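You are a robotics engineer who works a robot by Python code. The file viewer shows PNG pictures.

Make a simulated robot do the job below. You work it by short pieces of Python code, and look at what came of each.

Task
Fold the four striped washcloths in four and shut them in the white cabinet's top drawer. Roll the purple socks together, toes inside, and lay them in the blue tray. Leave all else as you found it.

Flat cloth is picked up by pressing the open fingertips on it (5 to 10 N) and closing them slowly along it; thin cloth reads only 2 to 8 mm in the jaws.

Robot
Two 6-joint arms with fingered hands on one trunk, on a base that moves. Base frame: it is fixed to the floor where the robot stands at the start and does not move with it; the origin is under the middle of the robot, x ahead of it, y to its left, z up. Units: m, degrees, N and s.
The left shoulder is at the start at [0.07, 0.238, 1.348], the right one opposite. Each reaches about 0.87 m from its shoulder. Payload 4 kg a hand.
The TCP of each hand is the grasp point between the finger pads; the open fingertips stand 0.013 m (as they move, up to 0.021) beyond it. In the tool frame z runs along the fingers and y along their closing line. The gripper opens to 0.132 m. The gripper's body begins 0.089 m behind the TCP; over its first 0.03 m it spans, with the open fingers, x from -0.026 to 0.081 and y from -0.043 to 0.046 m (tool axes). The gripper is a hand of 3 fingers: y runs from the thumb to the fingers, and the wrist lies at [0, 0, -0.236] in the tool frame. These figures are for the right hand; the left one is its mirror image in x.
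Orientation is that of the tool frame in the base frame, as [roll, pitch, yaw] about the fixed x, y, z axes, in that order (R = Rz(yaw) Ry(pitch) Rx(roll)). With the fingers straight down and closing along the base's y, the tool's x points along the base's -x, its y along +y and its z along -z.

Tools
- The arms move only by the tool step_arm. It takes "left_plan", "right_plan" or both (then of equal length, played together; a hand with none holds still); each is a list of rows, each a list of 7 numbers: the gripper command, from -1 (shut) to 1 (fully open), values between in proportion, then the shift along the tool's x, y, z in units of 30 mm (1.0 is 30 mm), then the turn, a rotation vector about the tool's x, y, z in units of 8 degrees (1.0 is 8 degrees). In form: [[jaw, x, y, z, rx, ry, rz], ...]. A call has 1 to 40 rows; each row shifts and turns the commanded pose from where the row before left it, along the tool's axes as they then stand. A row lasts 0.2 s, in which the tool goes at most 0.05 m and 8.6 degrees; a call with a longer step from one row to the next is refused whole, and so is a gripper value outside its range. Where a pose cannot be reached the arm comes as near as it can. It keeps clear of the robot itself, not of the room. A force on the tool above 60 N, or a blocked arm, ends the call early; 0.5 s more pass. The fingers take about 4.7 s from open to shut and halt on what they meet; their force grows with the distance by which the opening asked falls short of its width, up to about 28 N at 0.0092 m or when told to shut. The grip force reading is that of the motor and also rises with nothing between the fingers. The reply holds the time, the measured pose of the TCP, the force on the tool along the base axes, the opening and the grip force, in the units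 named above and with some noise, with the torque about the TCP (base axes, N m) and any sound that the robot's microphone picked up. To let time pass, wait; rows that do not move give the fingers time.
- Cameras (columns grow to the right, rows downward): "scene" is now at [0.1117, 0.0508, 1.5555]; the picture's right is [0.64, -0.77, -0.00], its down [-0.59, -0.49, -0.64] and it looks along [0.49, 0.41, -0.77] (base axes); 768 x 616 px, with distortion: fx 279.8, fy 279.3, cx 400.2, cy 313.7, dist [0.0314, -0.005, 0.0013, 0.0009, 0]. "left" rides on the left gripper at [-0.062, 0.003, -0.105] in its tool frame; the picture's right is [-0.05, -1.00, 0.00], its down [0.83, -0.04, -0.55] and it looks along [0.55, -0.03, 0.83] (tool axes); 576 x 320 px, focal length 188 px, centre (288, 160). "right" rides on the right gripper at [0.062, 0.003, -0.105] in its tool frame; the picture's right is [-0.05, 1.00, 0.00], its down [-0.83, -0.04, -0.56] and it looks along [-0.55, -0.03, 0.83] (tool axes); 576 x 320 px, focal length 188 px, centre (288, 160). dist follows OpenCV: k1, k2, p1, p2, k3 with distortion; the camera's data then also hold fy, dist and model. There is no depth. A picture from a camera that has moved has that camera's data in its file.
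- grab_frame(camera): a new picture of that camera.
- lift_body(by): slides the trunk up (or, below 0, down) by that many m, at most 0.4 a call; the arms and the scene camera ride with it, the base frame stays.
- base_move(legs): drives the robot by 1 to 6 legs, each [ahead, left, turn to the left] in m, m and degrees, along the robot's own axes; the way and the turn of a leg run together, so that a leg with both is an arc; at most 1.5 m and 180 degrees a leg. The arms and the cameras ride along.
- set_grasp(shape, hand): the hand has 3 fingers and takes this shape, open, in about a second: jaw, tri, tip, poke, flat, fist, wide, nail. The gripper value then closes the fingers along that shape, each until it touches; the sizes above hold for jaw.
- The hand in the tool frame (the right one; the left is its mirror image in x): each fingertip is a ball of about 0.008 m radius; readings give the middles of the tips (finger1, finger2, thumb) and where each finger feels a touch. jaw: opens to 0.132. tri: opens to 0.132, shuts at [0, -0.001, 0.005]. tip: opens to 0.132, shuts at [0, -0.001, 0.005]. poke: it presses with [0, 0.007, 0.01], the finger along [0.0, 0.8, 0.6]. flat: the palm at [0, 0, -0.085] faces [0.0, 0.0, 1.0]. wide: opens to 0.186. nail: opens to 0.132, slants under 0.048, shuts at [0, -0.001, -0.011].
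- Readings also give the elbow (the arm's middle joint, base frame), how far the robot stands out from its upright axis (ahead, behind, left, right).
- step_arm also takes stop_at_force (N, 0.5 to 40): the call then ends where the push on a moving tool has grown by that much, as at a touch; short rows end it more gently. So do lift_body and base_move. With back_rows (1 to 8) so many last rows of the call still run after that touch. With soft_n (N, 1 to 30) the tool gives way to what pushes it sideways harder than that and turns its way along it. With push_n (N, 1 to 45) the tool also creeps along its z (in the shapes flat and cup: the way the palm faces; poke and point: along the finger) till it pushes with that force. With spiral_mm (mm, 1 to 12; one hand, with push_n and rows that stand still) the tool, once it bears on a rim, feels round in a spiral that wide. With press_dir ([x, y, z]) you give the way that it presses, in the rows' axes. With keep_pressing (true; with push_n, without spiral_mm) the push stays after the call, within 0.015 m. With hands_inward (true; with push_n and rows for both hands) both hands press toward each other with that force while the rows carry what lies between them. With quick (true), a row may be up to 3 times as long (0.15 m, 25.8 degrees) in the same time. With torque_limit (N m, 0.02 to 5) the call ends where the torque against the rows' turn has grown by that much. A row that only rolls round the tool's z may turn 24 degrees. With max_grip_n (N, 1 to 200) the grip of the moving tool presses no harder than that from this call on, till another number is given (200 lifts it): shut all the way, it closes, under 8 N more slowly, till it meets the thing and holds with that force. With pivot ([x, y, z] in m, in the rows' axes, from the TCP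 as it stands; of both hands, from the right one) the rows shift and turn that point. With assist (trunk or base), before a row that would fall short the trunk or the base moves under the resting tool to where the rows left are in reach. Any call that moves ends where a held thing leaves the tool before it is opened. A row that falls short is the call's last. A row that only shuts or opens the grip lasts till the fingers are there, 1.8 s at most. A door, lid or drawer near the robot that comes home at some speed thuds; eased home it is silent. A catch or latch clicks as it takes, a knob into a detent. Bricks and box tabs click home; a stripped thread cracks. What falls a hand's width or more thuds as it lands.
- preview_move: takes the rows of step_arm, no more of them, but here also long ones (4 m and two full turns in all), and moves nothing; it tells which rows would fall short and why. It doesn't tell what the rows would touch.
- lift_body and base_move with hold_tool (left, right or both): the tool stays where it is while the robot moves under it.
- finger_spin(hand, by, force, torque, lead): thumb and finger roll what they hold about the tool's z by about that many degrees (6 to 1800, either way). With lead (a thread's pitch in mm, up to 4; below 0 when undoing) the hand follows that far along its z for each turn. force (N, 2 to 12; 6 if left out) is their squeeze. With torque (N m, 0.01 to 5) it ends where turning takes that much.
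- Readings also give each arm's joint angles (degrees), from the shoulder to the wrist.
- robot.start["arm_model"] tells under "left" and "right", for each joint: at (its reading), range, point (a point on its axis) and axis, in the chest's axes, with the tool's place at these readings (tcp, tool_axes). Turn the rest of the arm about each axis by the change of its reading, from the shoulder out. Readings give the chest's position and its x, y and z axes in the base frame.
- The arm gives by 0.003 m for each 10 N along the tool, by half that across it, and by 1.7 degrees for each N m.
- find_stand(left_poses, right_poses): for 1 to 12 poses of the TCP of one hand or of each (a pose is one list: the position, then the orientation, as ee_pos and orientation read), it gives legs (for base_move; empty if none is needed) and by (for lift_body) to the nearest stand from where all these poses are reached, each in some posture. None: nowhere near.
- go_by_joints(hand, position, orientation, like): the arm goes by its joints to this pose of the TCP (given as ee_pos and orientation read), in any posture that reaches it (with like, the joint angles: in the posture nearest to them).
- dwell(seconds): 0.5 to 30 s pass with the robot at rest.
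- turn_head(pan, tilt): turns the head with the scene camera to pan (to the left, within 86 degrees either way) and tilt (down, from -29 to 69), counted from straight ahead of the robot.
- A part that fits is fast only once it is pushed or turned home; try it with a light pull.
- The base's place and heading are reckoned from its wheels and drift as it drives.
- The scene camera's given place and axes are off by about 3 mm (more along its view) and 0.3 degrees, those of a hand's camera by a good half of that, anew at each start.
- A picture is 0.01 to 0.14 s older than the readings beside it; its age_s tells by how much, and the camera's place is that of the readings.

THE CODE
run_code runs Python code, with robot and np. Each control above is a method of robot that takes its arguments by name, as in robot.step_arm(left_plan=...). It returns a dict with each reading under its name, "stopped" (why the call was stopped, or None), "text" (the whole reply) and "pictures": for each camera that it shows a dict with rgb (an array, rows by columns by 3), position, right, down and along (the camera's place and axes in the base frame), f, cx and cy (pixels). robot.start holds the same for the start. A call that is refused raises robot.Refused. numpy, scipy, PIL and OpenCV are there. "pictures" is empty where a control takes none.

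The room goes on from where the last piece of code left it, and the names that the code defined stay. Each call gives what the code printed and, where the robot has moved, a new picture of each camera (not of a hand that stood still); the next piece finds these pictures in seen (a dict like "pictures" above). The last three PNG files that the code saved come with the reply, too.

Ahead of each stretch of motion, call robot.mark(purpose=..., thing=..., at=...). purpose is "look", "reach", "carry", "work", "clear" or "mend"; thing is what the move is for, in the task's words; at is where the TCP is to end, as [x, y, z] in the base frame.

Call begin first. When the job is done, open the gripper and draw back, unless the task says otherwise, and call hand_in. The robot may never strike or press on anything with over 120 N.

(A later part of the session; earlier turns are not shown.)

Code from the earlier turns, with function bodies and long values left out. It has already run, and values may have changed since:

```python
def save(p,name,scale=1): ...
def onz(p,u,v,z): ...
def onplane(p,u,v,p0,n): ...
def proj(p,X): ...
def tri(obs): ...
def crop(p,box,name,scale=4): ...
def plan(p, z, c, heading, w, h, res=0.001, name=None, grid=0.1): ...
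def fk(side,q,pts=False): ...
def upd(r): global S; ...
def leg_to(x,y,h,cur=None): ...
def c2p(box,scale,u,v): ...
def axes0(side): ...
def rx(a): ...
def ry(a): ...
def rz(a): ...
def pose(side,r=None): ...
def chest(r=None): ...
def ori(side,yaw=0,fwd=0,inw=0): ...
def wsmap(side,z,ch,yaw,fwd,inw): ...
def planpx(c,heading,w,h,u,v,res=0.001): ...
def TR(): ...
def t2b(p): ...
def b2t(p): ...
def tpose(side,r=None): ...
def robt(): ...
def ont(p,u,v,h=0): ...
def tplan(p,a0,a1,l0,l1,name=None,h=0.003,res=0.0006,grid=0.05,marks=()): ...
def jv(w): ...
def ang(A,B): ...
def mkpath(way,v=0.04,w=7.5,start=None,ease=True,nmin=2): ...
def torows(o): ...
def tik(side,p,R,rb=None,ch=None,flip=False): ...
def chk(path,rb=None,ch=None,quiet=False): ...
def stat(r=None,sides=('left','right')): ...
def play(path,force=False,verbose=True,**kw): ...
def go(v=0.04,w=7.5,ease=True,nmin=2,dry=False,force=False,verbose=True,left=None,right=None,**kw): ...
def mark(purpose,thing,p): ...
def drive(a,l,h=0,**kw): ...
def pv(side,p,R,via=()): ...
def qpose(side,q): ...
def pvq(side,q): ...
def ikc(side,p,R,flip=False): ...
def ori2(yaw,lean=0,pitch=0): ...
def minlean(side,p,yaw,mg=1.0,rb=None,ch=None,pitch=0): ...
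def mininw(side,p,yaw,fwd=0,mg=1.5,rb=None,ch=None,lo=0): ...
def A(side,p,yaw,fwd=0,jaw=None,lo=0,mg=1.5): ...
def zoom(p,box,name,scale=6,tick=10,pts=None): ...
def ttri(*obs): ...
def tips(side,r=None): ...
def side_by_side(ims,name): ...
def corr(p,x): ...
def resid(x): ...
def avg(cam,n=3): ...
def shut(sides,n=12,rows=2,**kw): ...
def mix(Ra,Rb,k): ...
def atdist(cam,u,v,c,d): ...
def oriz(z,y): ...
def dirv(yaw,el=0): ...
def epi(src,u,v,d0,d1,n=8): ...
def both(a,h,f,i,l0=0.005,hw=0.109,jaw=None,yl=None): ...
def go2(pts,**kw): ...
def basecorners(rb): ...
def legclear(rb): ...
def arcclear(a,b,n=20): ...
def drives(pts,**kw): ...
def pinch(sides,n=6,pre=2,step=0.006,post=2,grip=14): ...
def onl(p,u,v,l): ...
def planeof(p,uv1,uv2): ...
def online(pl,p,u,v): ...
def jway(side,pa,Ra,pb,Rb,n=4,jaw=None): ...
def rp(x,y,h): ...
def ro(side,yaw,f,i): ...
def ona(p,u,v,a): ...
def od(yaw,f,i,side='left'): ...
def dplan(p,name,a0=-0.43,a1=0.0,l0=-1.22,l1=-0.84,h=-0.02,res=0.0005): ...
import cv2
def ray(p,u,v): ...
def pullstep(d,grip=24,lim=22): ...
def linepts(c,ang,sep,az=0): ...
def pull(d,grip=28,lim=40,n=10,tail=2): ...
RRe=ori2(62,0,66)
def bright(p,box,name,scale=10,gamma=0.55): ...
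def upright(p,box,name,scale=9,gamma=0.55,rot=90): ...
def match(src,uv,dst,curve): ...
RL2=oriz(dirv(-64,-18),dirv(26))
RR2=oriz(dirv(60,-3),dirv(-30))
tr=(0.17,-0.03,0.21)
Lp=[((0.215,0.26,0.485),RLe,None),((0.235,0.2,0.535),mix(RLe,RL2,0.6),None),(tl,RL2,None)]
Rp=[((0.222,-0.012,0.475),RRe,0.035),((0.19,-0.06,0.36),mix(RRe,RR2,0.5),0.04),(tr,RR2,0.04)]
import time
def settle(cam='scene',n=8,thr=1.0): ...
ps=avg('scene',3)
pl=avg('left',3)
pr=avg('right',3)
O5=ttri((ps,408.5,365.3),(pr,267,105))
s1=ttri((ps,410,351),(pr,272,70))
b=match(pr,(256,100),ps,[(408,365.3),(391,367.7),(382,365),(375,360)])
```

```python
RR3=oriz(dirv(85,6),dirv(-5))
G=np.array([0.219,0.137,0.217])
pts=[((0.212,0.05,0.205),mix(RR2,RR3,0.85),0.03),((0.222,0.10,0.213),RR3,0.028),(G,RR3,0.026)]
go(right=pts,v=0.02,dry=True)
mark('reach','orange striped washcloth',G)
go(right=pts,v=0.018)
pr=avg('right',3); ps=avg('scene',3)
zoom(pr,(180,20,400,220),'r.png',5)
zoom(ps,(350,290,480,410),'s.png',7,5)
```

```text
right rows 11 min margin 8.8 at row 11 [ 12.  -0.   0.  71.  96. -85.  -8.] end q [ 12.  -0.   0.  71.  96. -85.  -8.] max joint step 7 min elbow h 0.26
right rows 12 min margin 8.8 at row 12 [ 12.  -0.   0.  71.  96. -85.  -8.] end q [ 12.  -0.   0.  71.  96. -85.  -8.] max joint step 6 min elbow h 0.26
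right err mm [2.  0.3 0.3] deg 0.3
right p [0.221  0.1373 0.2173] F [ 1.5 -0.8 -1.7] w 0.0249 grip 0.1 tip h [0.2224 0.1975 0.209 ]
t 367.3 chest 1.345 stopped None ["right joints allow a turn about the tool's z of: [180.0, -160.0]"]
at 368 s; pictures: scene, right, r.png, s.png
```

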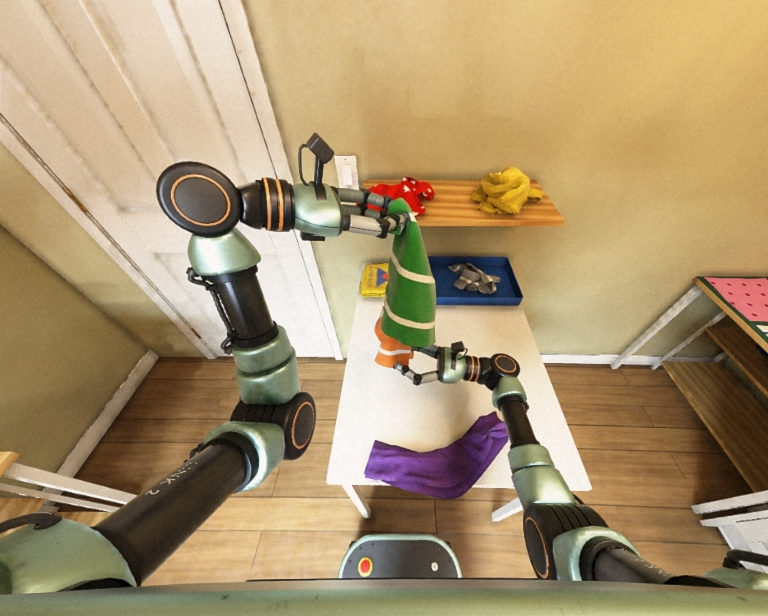

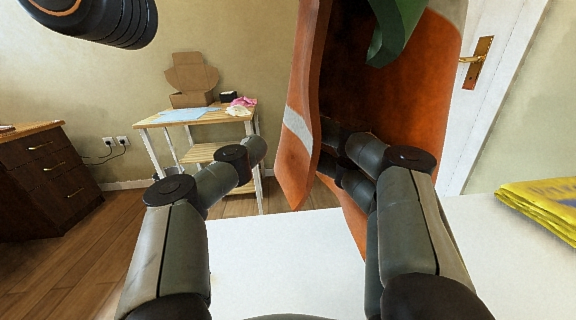

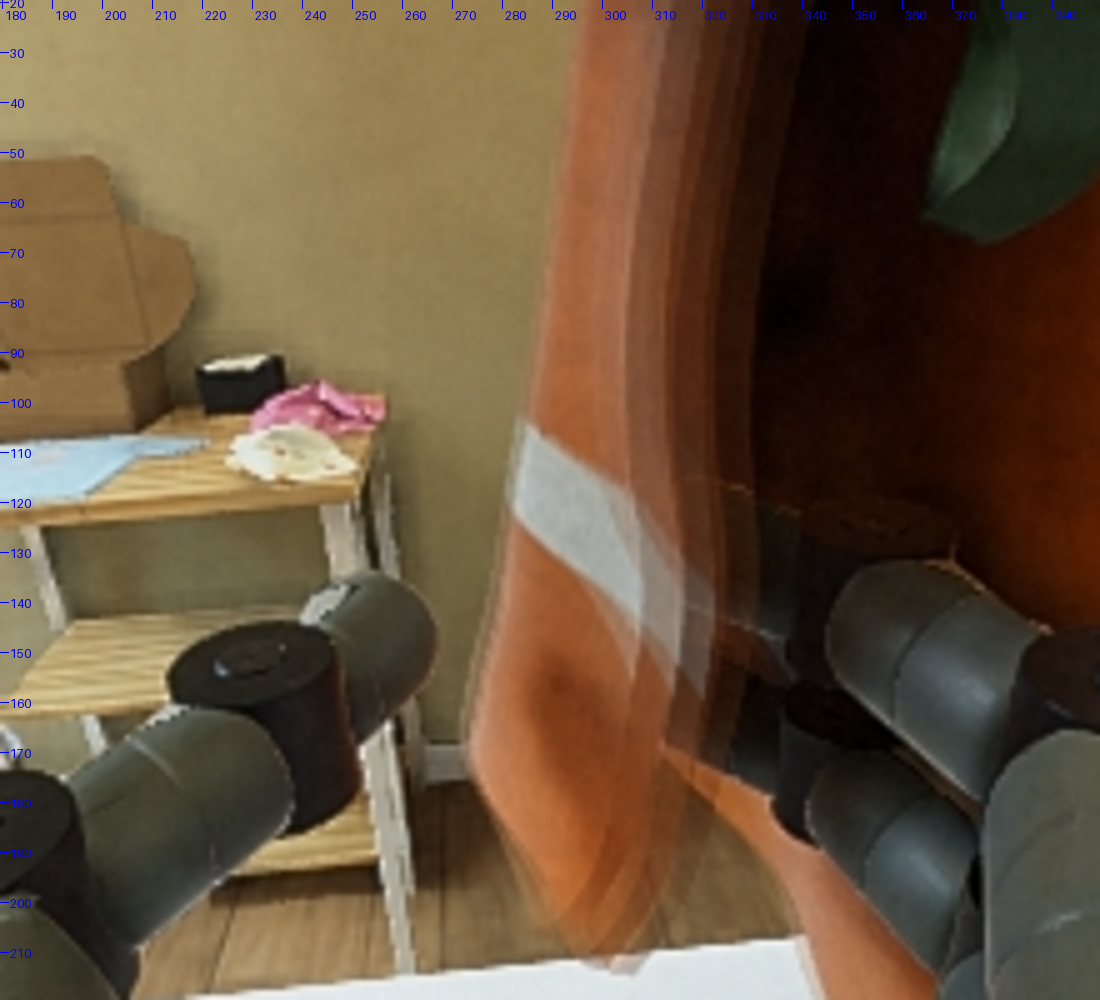

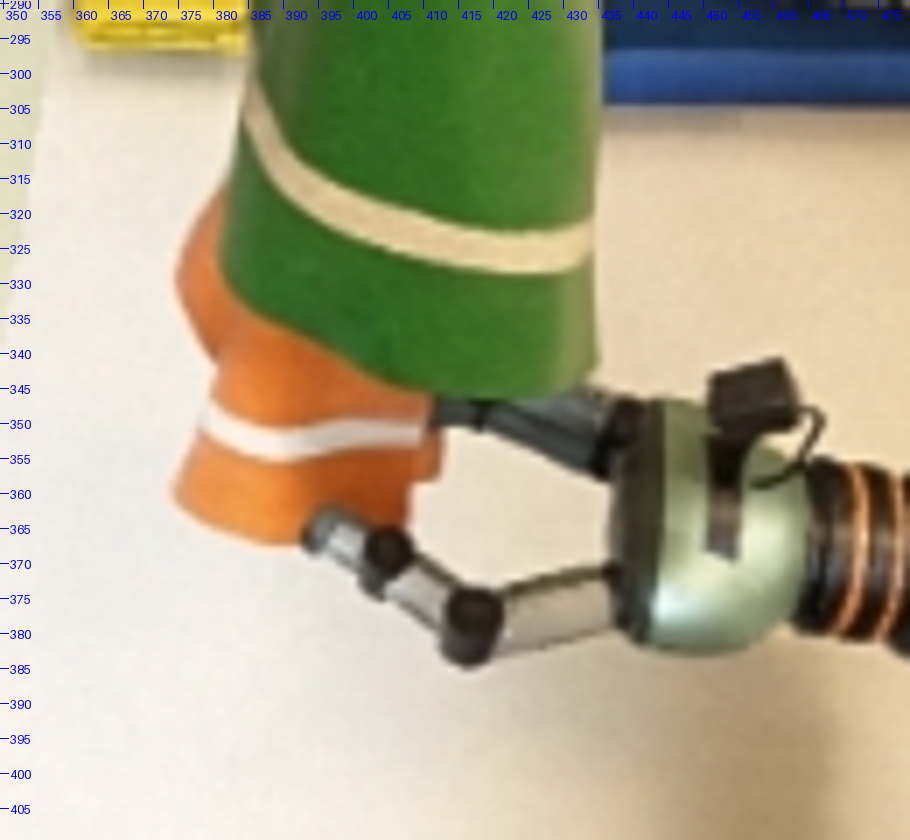

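```python
shut(['right'],24)
RR4=oriz(dirv(78,-5),dirv(-12))
tr=(0.21,0.04,0.125)
mark('work','green and orange striped washcloths',tr)
go(right=[(tr,RR4,None)],left=[((0.25,0.155,0.575),RL2,None)],v=0.012,stop_at_force=8,max_grip_n=28)
print(np.linalg.norm(tpose('left')[0]-tpose('right')[0]))
ps=avg('scene',3); pl=avg('left',3); pr=avg('right',3)
zoom(ps,(330,190,500,430),'s.png',4)
zoom(pl,(180,80,400,320),'l.png',4)
```

```text
right p [0.2209 0.1369 0.2172] F [ 1.5 -0.7 -1.6] w 0.0 grip 24.3 tip h [0.2217 0.1973 0.2101]
t 371.1 chest 1.345 stopped None ['left_mean force: [-2.83, 2.46, -0.77]', 'right_mean force: [0.6, 1.61, -1.67]', "right joints allow a turn about the tool's z of: [180.0, -160.0]"]
left rows 14 min margin 7.8 at row 1 [  41.   -8.    0.  119.   53. -102.   70.] end q [  43.   -5.    0.  119.   56. -102.   72.] max joint step 0 min elbow h 0.35
right rows 14 min margin 9.2 at row 1 [ 12.  -0.   0.  71.  96. -84.  -8.] end q [  8.  11.   0.  66.  99. -80. -15.] max joint step 1 min elbow h 0.26
left err mm [ 0.6 -4.9 -8.1] deg 0.7
right err mm [ 5.1 37.3 38.5] deg 4.9
left p [0.2506 0.1501 0.5669] F [ 1.9  1.7 -6.7] w 0.0 grip 28.2 tip h [0.5682 0.5461 0.5573]
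right p [0.2151 0.0773 0.1635] F [ 2.3 -0.1  4.4] w 0.0 grip 27.8 tip h [0.1673 0.1429 0.1558]
t 375.5 chest 1.345 stopped stopped in row 10 (left hand): the force on the tool changed by as much as was asked; the commanded pose now lies on the row's line, as far along as the tool got ["left joints allow a turn about the tool's z of: [240.0, -100.0]", "right joints allow a turn about the tool's z of: [180.0, -160.0]", "stopped in row 10 (left hand): the force on the tool changed by as much as was asked; the commanded pose now lies on the row's line, as far along as the tool got"]
0.41143652001250447
at 377 s; pictures: scene, right, left, s.png, l.png
```

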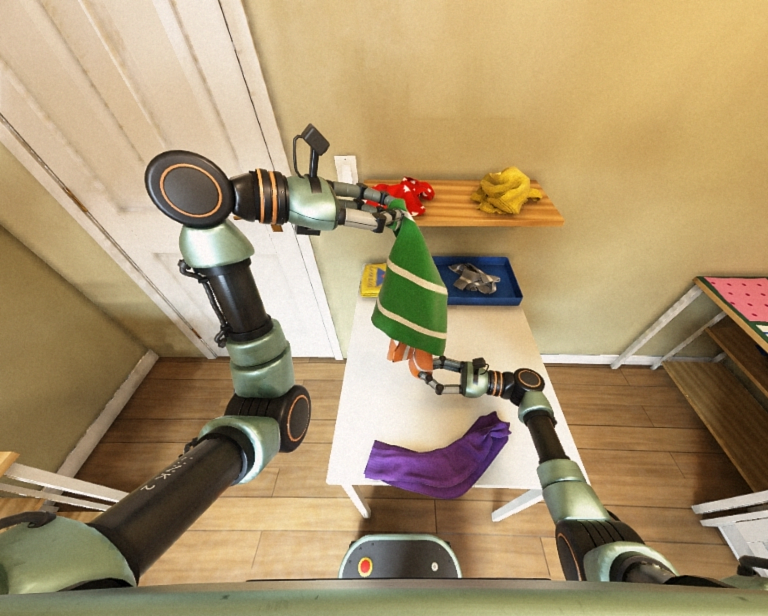

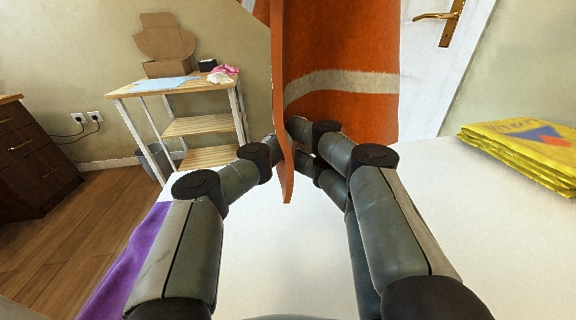

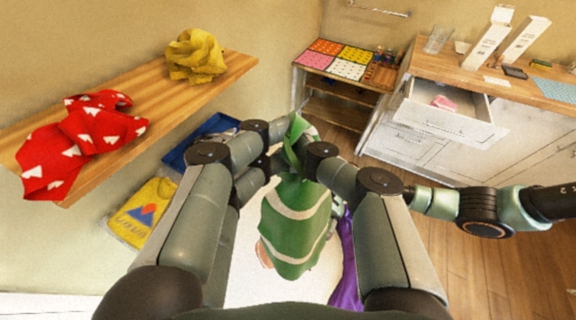

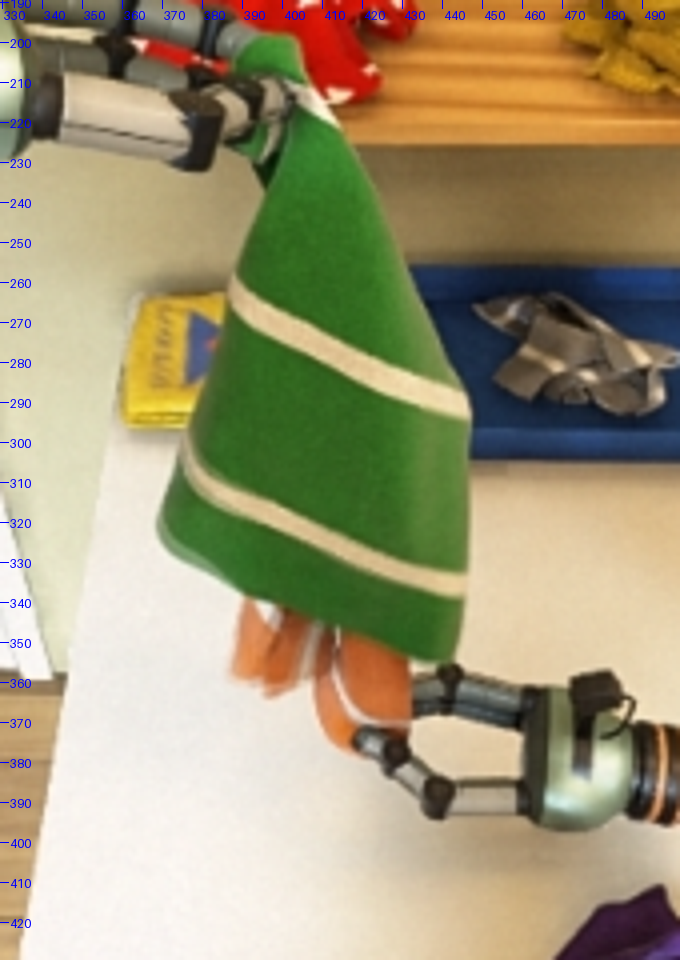

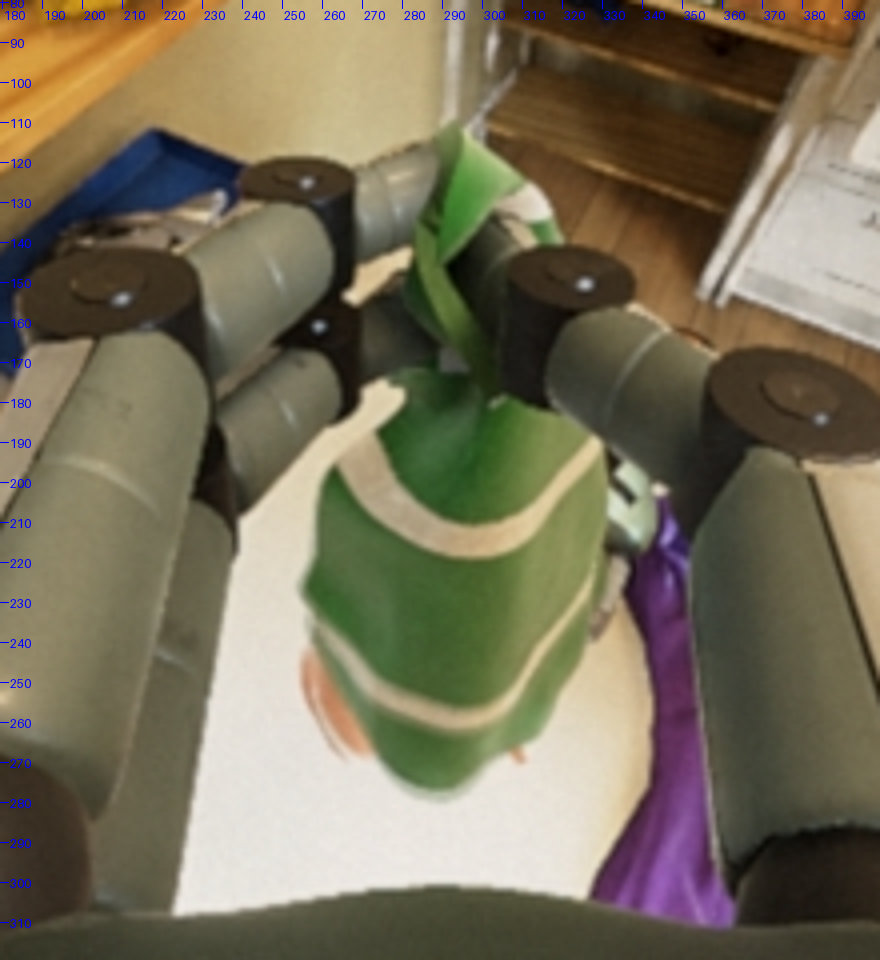

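```python
mark('work','green and orange striped washcloths',tpose('right')[0]+np.array([0,-0.01,-0.04]))
fp=6
for k in range(7):
    f,r=pull(0.012,n=2,lim=30,tail=0)
    if f<3.5 or f>40 or r['stopped']: break
ps=avg('scene',3); pl=avg('left',3); pr=avg('right',3)
zoom(ps,(330,190,500,430),'s.png',4)
zoom(pl,(180,80,400,320),'l.png',4)
```

```text
sep 0.4203 FR [-0.9  2.6  9. ] FL [ -1.7   1.1 -11.4] w 0.0 0.0 grip 27.5 28.4 None
sep 0.4292 FR [-1.4  2.9 14.2] FL [ -0.9   1.3 -16.6] w 0.0 0.0 grip 27.8 28.5 None
sep 0.4379 FR [-1.9  3.2 18.2] FL [ -0.4   0.7 -20.5] w 0.0 0.0 grip 27.9 27.6 None
sep 0.4447 FR [-2.7  3.6 23.9] FL [  0.7   0.3 -26.3] w 0.0 0.0 grip 28.3 28.1 None
sep 0.4534 FR [-3.2  3.8 27.2] FL [  1.3   0.2 -29.5] w 0.0 0.0 grip 28.5 27.8 None
sep 0.4641 FR [-3.5  4.  27.9] FL [  1.6  -0.2 -30.1] w 0.0 0.0 grip 28.2 28.0 None
sep 0.4723 FR [-4.4  4.2 31.2] FL [  2.3  -0.8 -33.6] w 0.0 0.0 grip 28.4 28.0 None
at 385 s; pictures: scene, right, left, s.png, l.png
```

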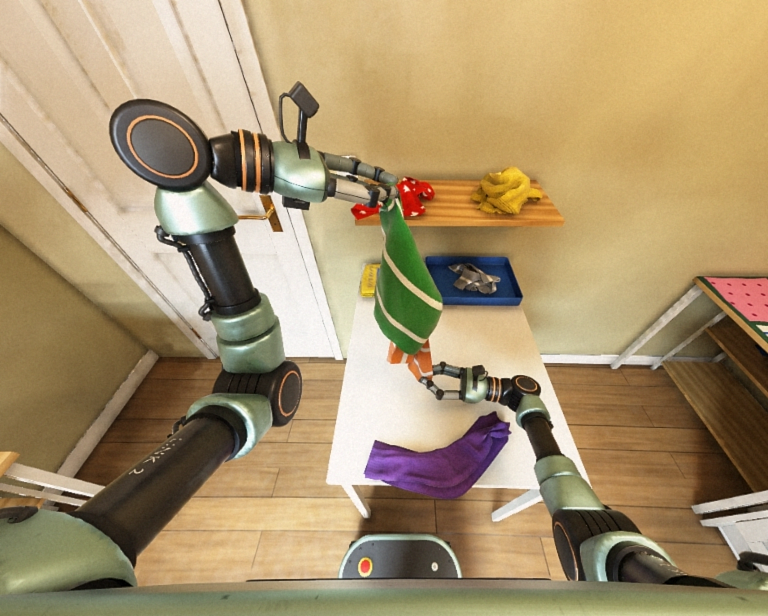

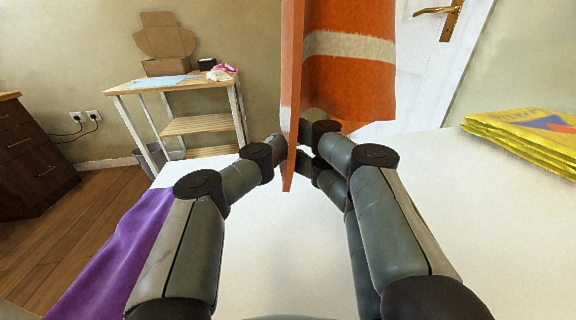

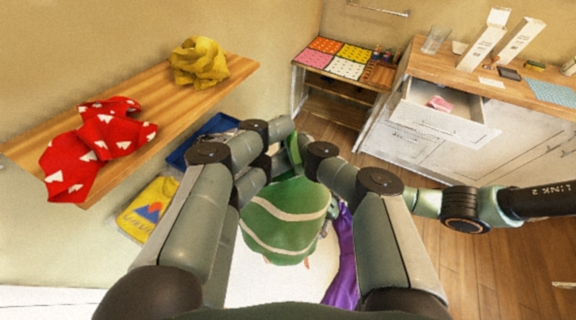

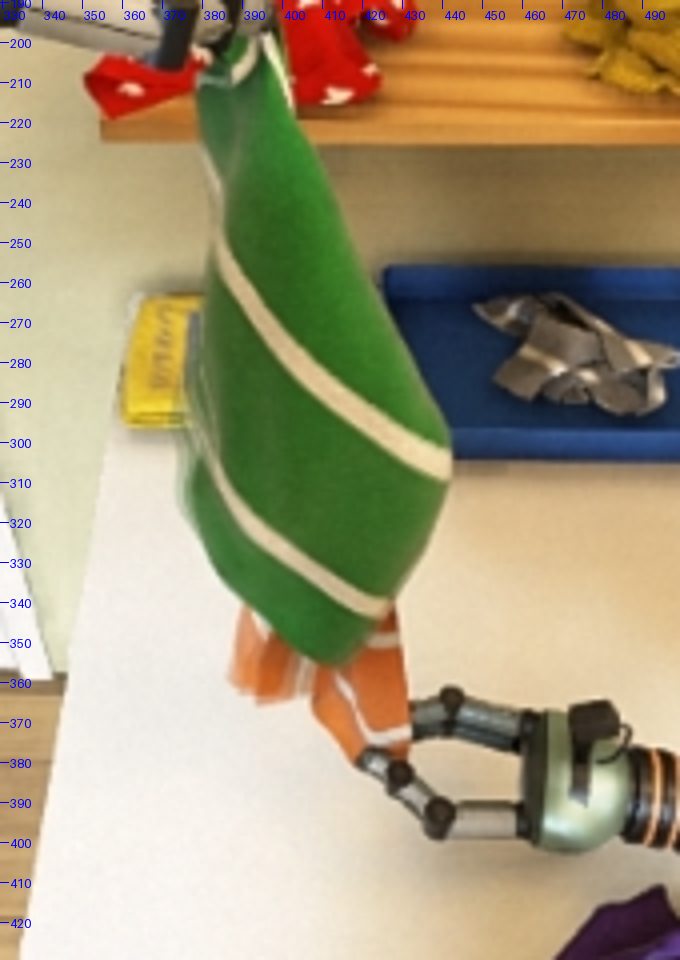

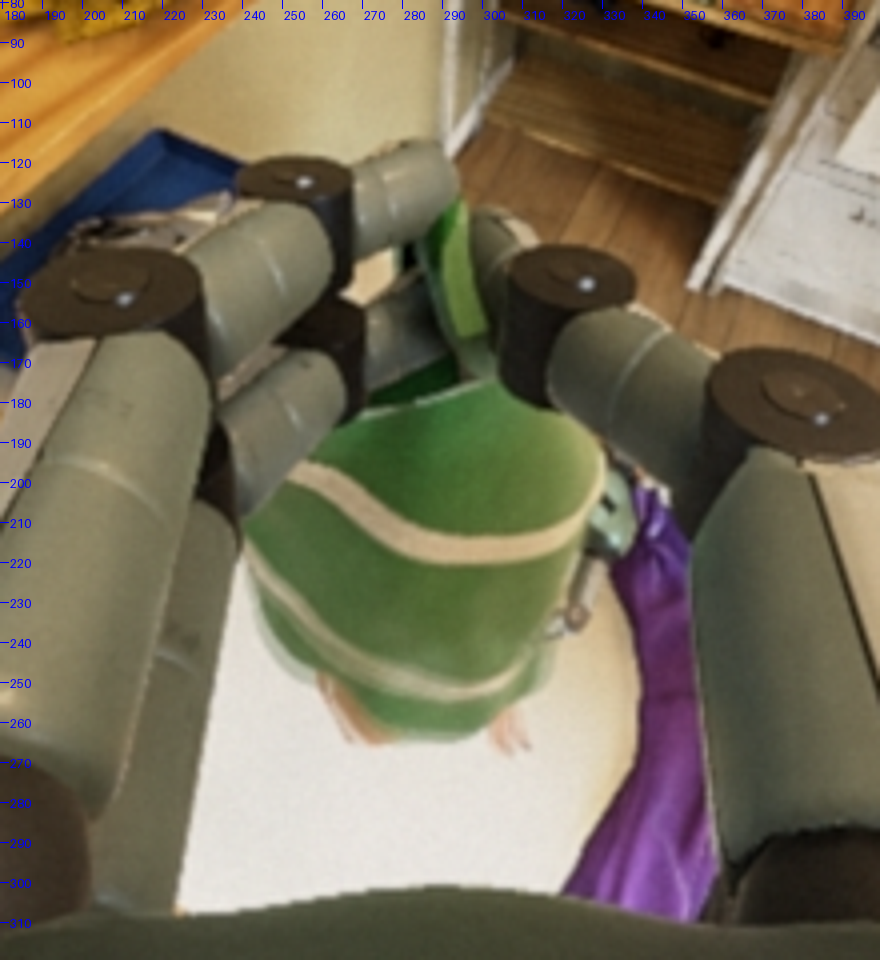

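```python
def tug(amp,n=3,extra=0.0,twist=0):
    pl_,Rl_=tpose('left'); pr_,Rr_=tpose('right')
    u=(pr_-pl_)/np.linalg.norm(pr_-pl_)
    dl=(-u*0.5)@Rl_/0.03; dr=(u*0.5)@Rr_/0.03
    Lr=[];Rr=[]
    for s in [-amp/n]*n+[(amp+extra)/n]*n+[0]:
        Lr.append([-1,*(dl*s),0,0,0]); Rr.append([-1,*(dr*s),0,0,0])
    r=upd(robot.step_arm(left_plan=Lr,right_plan=Rr,max_grip_n=28))
    F=np.array(r['right_contact_force']); Fl=np.array(r['left_contact_force'])
    sep=np.linalg.norm(tpose('left')[0]-tpose('right')[0])
    print('sep %.4f'%sep,'FR',F,'FL',Fl,'w',r['left_width'],r['right_width'],r['stopped'])
    return np.linalg.norm(F),r
mark('work','green and orange striped washcloths',tpose('right')[0])
for k in range(3):
    f,r=tug(0.08)
    if f<4 or r['stopped']: break
ps=avg('scene',2); pl=avg('left',2); pr=avg('right',2)
zoom(ps,(330,170,500,430),'s.png',4)
zoom(pl,(180,80,400,320),'l.png',4)
```

```text
sep 0.4720 FR [-4.3  4.6 30.8] FL [  2.3  -1.  -33.1] w 0.0 0.0 None
sep 0.4721 FR [-4.4  4.5 30.6] FL [  2.2  -0.8 -32.7] w 0.0 0.0 None
sep 0.4721 FR [-4.4  4.3 30.2] FL [  2.4  -0.7 -32.4] w 0.0 0.0 None
at 391 s; pictures: scene, s.png, l.png
```

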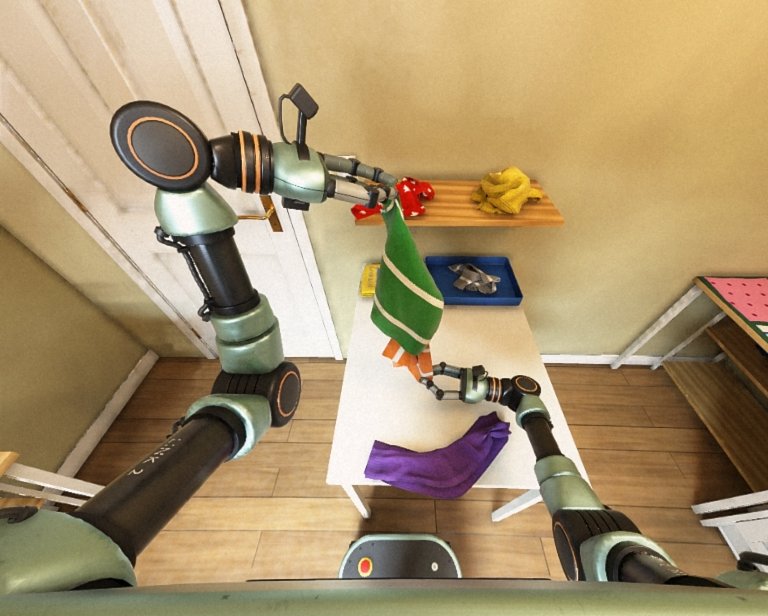

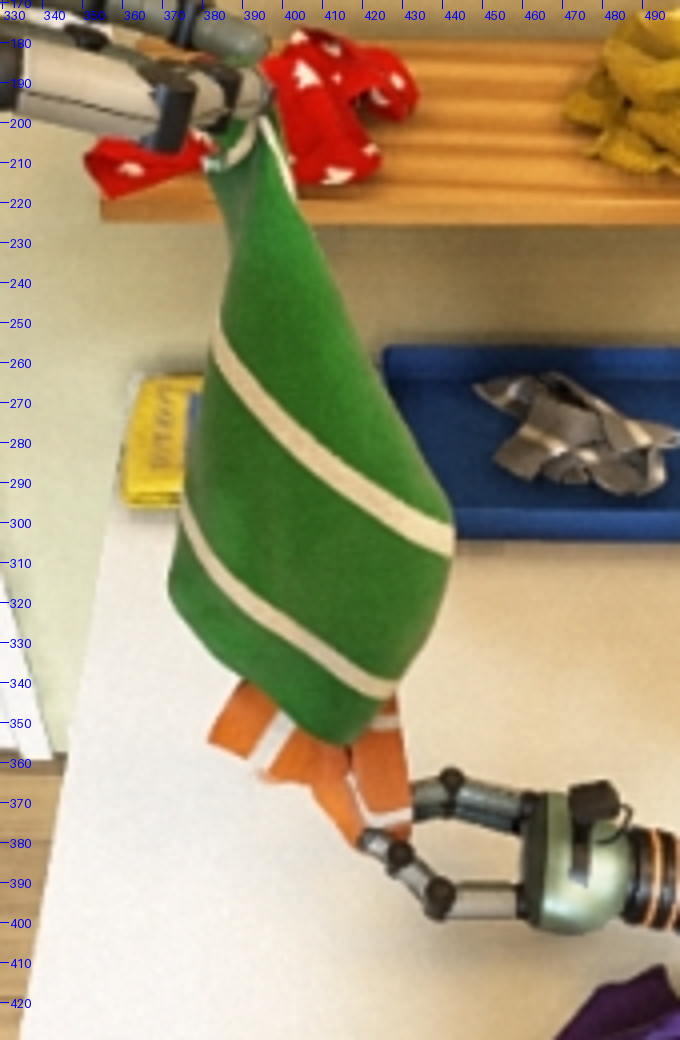

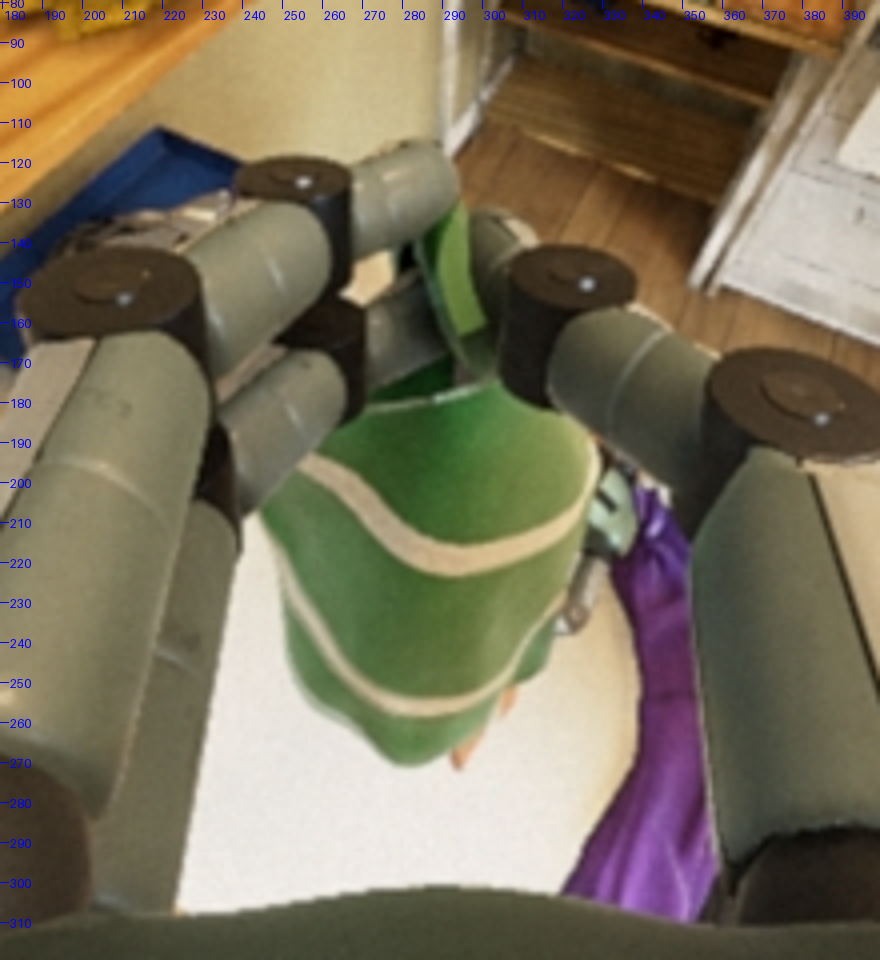

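```python
pl_,Rl_=tpose('left'); pr_,Rr_=tpose('right')
c0=(pl_+pr_)/2; c1=np.array([0.215,0.13,0.37])
u=(pl_-pr_)/np.linalg.norm(pl_-pr_); print(pl_,pr_,u)
ang0=np.degrees(np.arcsin(u[2]))
RLe=oriz(dirv(-65,-15),dirv(25)); RRe=oriz(dirv(65,-15),dirv(-25))
Lp=[];Rp=[]
for k,sep in [(0.0,0.41),(0.25,0.405),(0.5,0.405),(0.75,0.405),(1,0.405)]:
    L,R_=linepts(c0+(c1-c0)*k,-ang0*(1-k),sep,az=-20*(1-k))
    Lp.append((L,mix(Rl_,RLe,k),None)); Rp.append((R_,mix(Rr_,RRe,k),None))
    print(L,R_)
go(left=Lp,right=Rp,v=0.022,dry=True)
mark('mend','green and orange striped washcloths',Rp[-1][0])
go(left=Lp,right=Rp,v=0.022,max_grip_n=22)
settle()
ps=avg('scene',4); pl=avg('left',4); pr=avg('right',4)
zoom(ps,(290,250,520,420),'s.png',5)
zoom(pl,(150,0,450,260),'l.png',4)
zoom(pr,(120,0,420,260),'r.png',4)
```

```text
[0.2546 0.1576 0.5976] [0.2148 0.0729 0.1349] [0.0843 0.1794 0.9802]
[0.2486 0.1535 0.5672] [0.2208 0.0771 0.1653]
[0.2568 0.2199 0.5406] [0.2027 0.018  0.1937]
[0.2521 0.277  0.4963] [ 0.1976 -0.0317  0.2399]
[0.2365 0.3163 0.4371] [ 0.2033 -0.0637  0.301 ]
[0.215  0.3325 0.37  ] [ 0.215  -0.0725  0.37  ]
left rows 17 min margin 10.2 at row 1 [  47.   -5.    0.  117.   56. -105.   75.] end q [  2.  48.   0. 114. 110. -57.  32.] max joint step 7 min elbow h 0.34
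right rows 17 min margin 15.9 at row 1 [ 11.   7.   0.  63.  99. -83. -17.] end q [ -3.  56.   0. 115. 117. -50.  29.] max joint step 5 min elbow h 0.26
left rows 17 min margin 10.2 at row 1 [  47.   -5.    0.  117.   56. -105.   75.] end q [  2.  48.   0. 114. 110. -57.  32.] max joint step 7 min elbow h 0.34
right rows 17 min margin 15.9 at row 1 [ 11.   7.   0.  63.  99. -83. -17.] end q [ -3.  56.   0. 115. 117. -50.  29.] max joint step 5 min elbow h 0.26
left err mm [ 3.7 -4.6  6.4] deg 1.6
right err mm [ -2.4   2.7 -11. ] deg 1.6
left p [0.2187 0.3279 0.3764] F [ 2.6  1.5 -0.3] w 0.0 grip 22.6 tip h [0.3783 0.3557 0.3669]
right p [ 0.2126 -0.0698  0.359 ] F [ 0.7 -0.3 -1.8] w 0.0 grip 22.1 tip h [0.3613 0.3381 0.3495]
t 395.4 chest 1.345 stopped None ["left joints allow a turn about the tool's z of: [200.0, -140.0]", "right joints allow a turn about the tool's z of: [140.0, -200.0]"]
diff 520; diff 134; diff 61; diff 12;
at 398 s; pictures: scene, right, left, s.png, l.png, r.png
```

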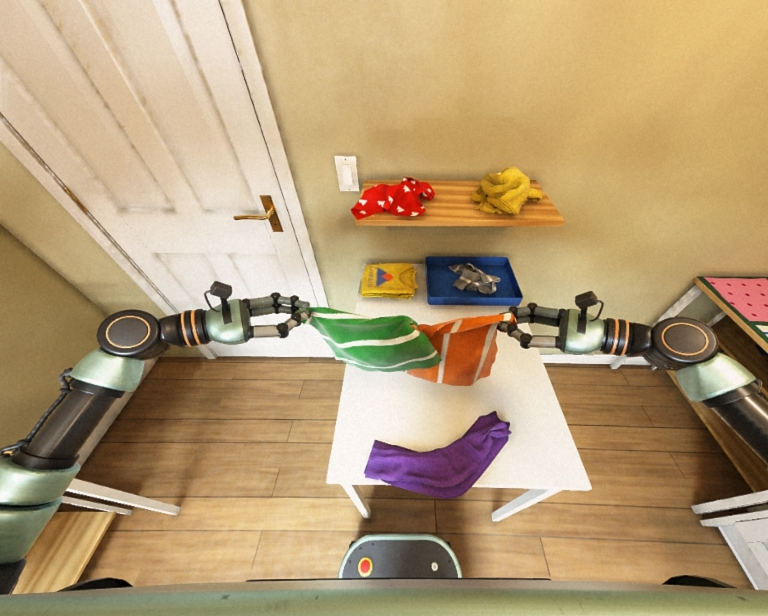

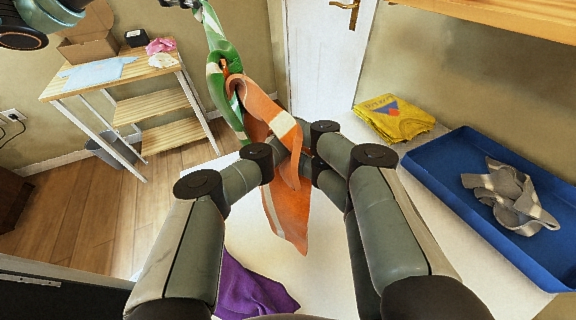

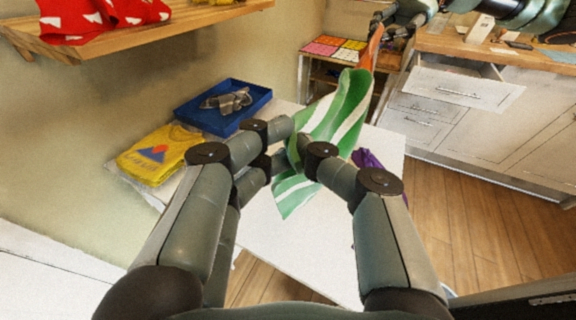

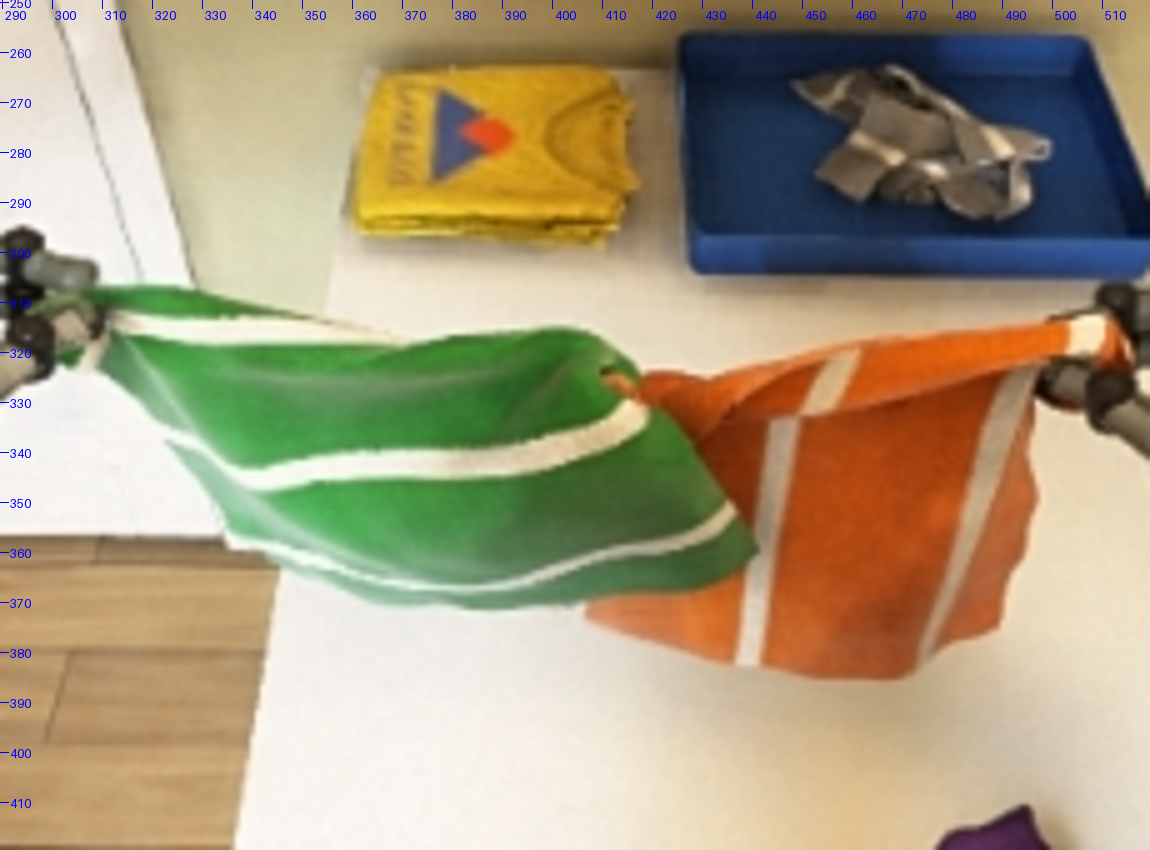

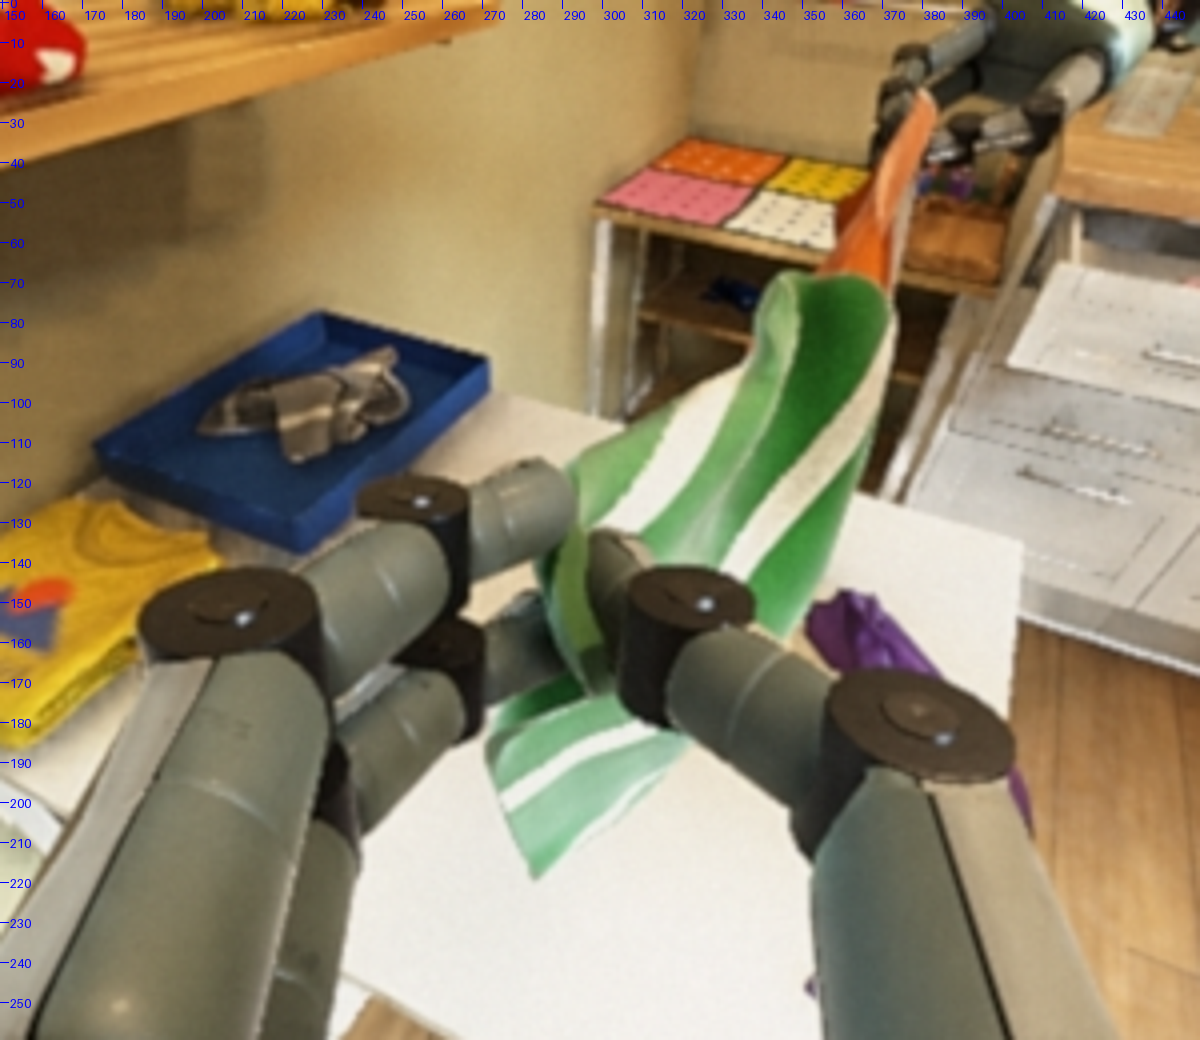

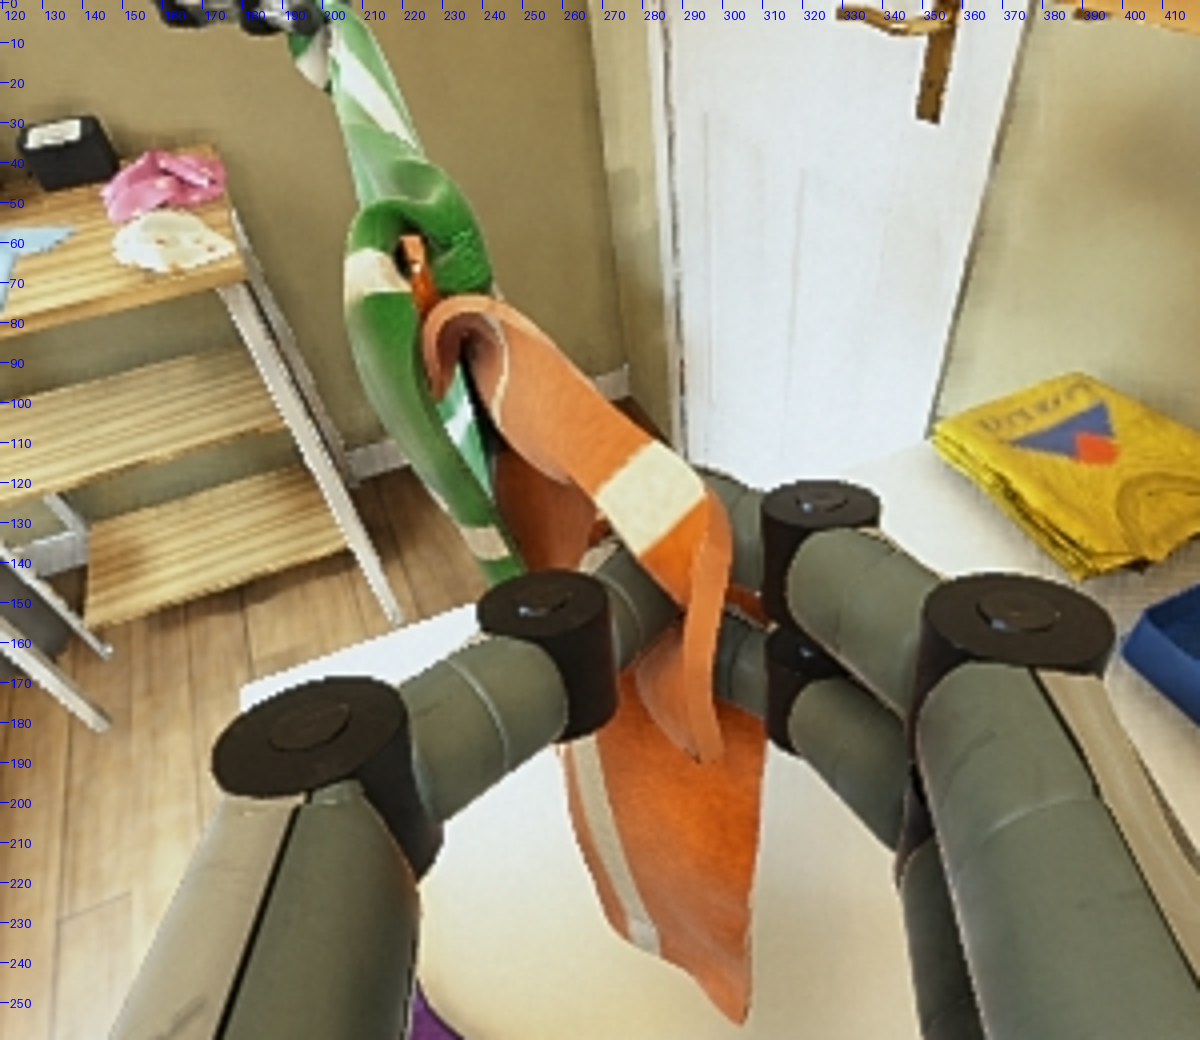

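```python
pr=avg('right',10); ps=avg('scene',10)
upright(pr,(195,25,275,125),'r.png',scale=11,gamma=0.6,rot=0)
upright(ps,(385,305,450,355),'s.png',scale=16,gamma=0.7,rot=0)
print(ttri((ps,410.5,325),(pr,222,59)))
```

```text
(array([0.2082, 0.117 , 0.3525]), array([0.1, 0.1]))
at 398 s; pictures: r.png, s.png
```

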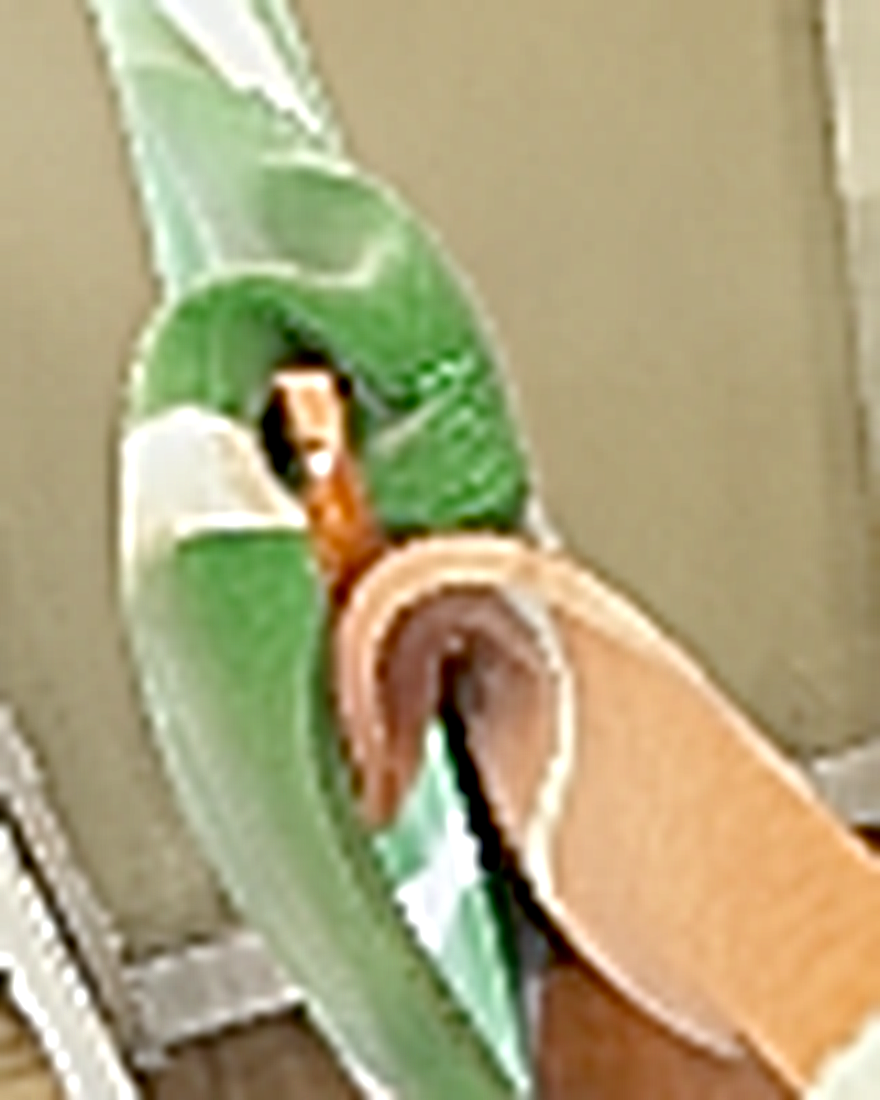

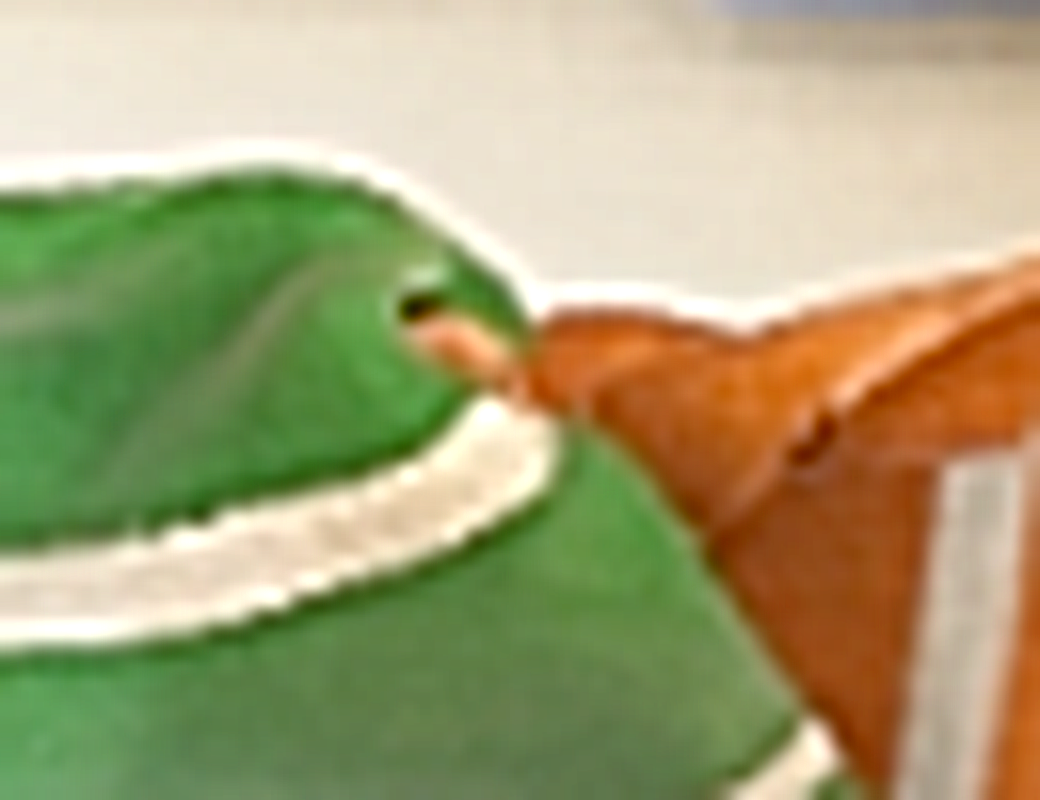

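```python
print(arcclear((-0.278,0.13,1),(-0.265,0.03,0)),arcclear((-0.265,0.03,0),(-0.17,0.025,0)))
print('P1',ttri((ps,441,359),(pl,368,100)))
print('O4',ttri((ps,489,375),(pr,305,255)), 'O2',ont(ps,407,373,0.15))
rb=(-0.17,0.025,0)
for a,h,yaw,el in [(0.22,0.28,60,-20),(0.3,0.2,55,-25),(0.40,0.09,50,-35),(0.45,0.04,48,-38)]:
    print(a,h,tik('left',(a,0.225,h),oriz(dirv(-yaw,el),dirv(90-yaw)),rb=rb)[:2],tik('right',(a,-0.175,h),oriz(dirv(yaw,el),dirv(yaw-90)),rb=rb)[:2])
zoom(ps,(290,290,520,400),'s.png',5)
```

```text
0.041 0.026
P1 (array([0.1825, 0.05  , 0.2821]), array([2.6, 2.9]))
O4 (array([ 0.219 , -0.0871,  0.1465]), array([0., 0.])) O2 [0.2184 0.1198 0.15  ]
0.22 0.28 (None, -50) (None, -50)
0.3 0.2 (array([-14.0295,  35.8533,   0.    , 110.5263,  88.4264, -50.2069,  27.28  ]), np.float64(33.47369871146137)) (array([-13.924 ,  35.156 ,   0.    , 110.7694,  87.5319, -50.5215,  27.693 ]), np.float64(33.23058741316953))
0.4 0.09 (array([  6.3824,  16.3184,   0.    ,  81.0765,  65.7724, -58.6559,  21.8374]), np.float64(25.618414306601323)) (array([  6.341 ,  15.8994,   0.    ,  81.2806,  65.25  , -58.6552,  22.0492]), np.float64(25.19943936013746))
0.45 0.04 (array([ 18.3262,  11.5912,   0.    ,  59.0279,  62.8632, -54.4898,  13.399 ]), np.float64(21.711704649742103)) (array([ 18.2381,  11.2581,   0.    ,  59.2621,  62.4312, -54.3926,  13.6653]), np.float64(21.356853713338978))
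at 398 s; pictures: s.png
```

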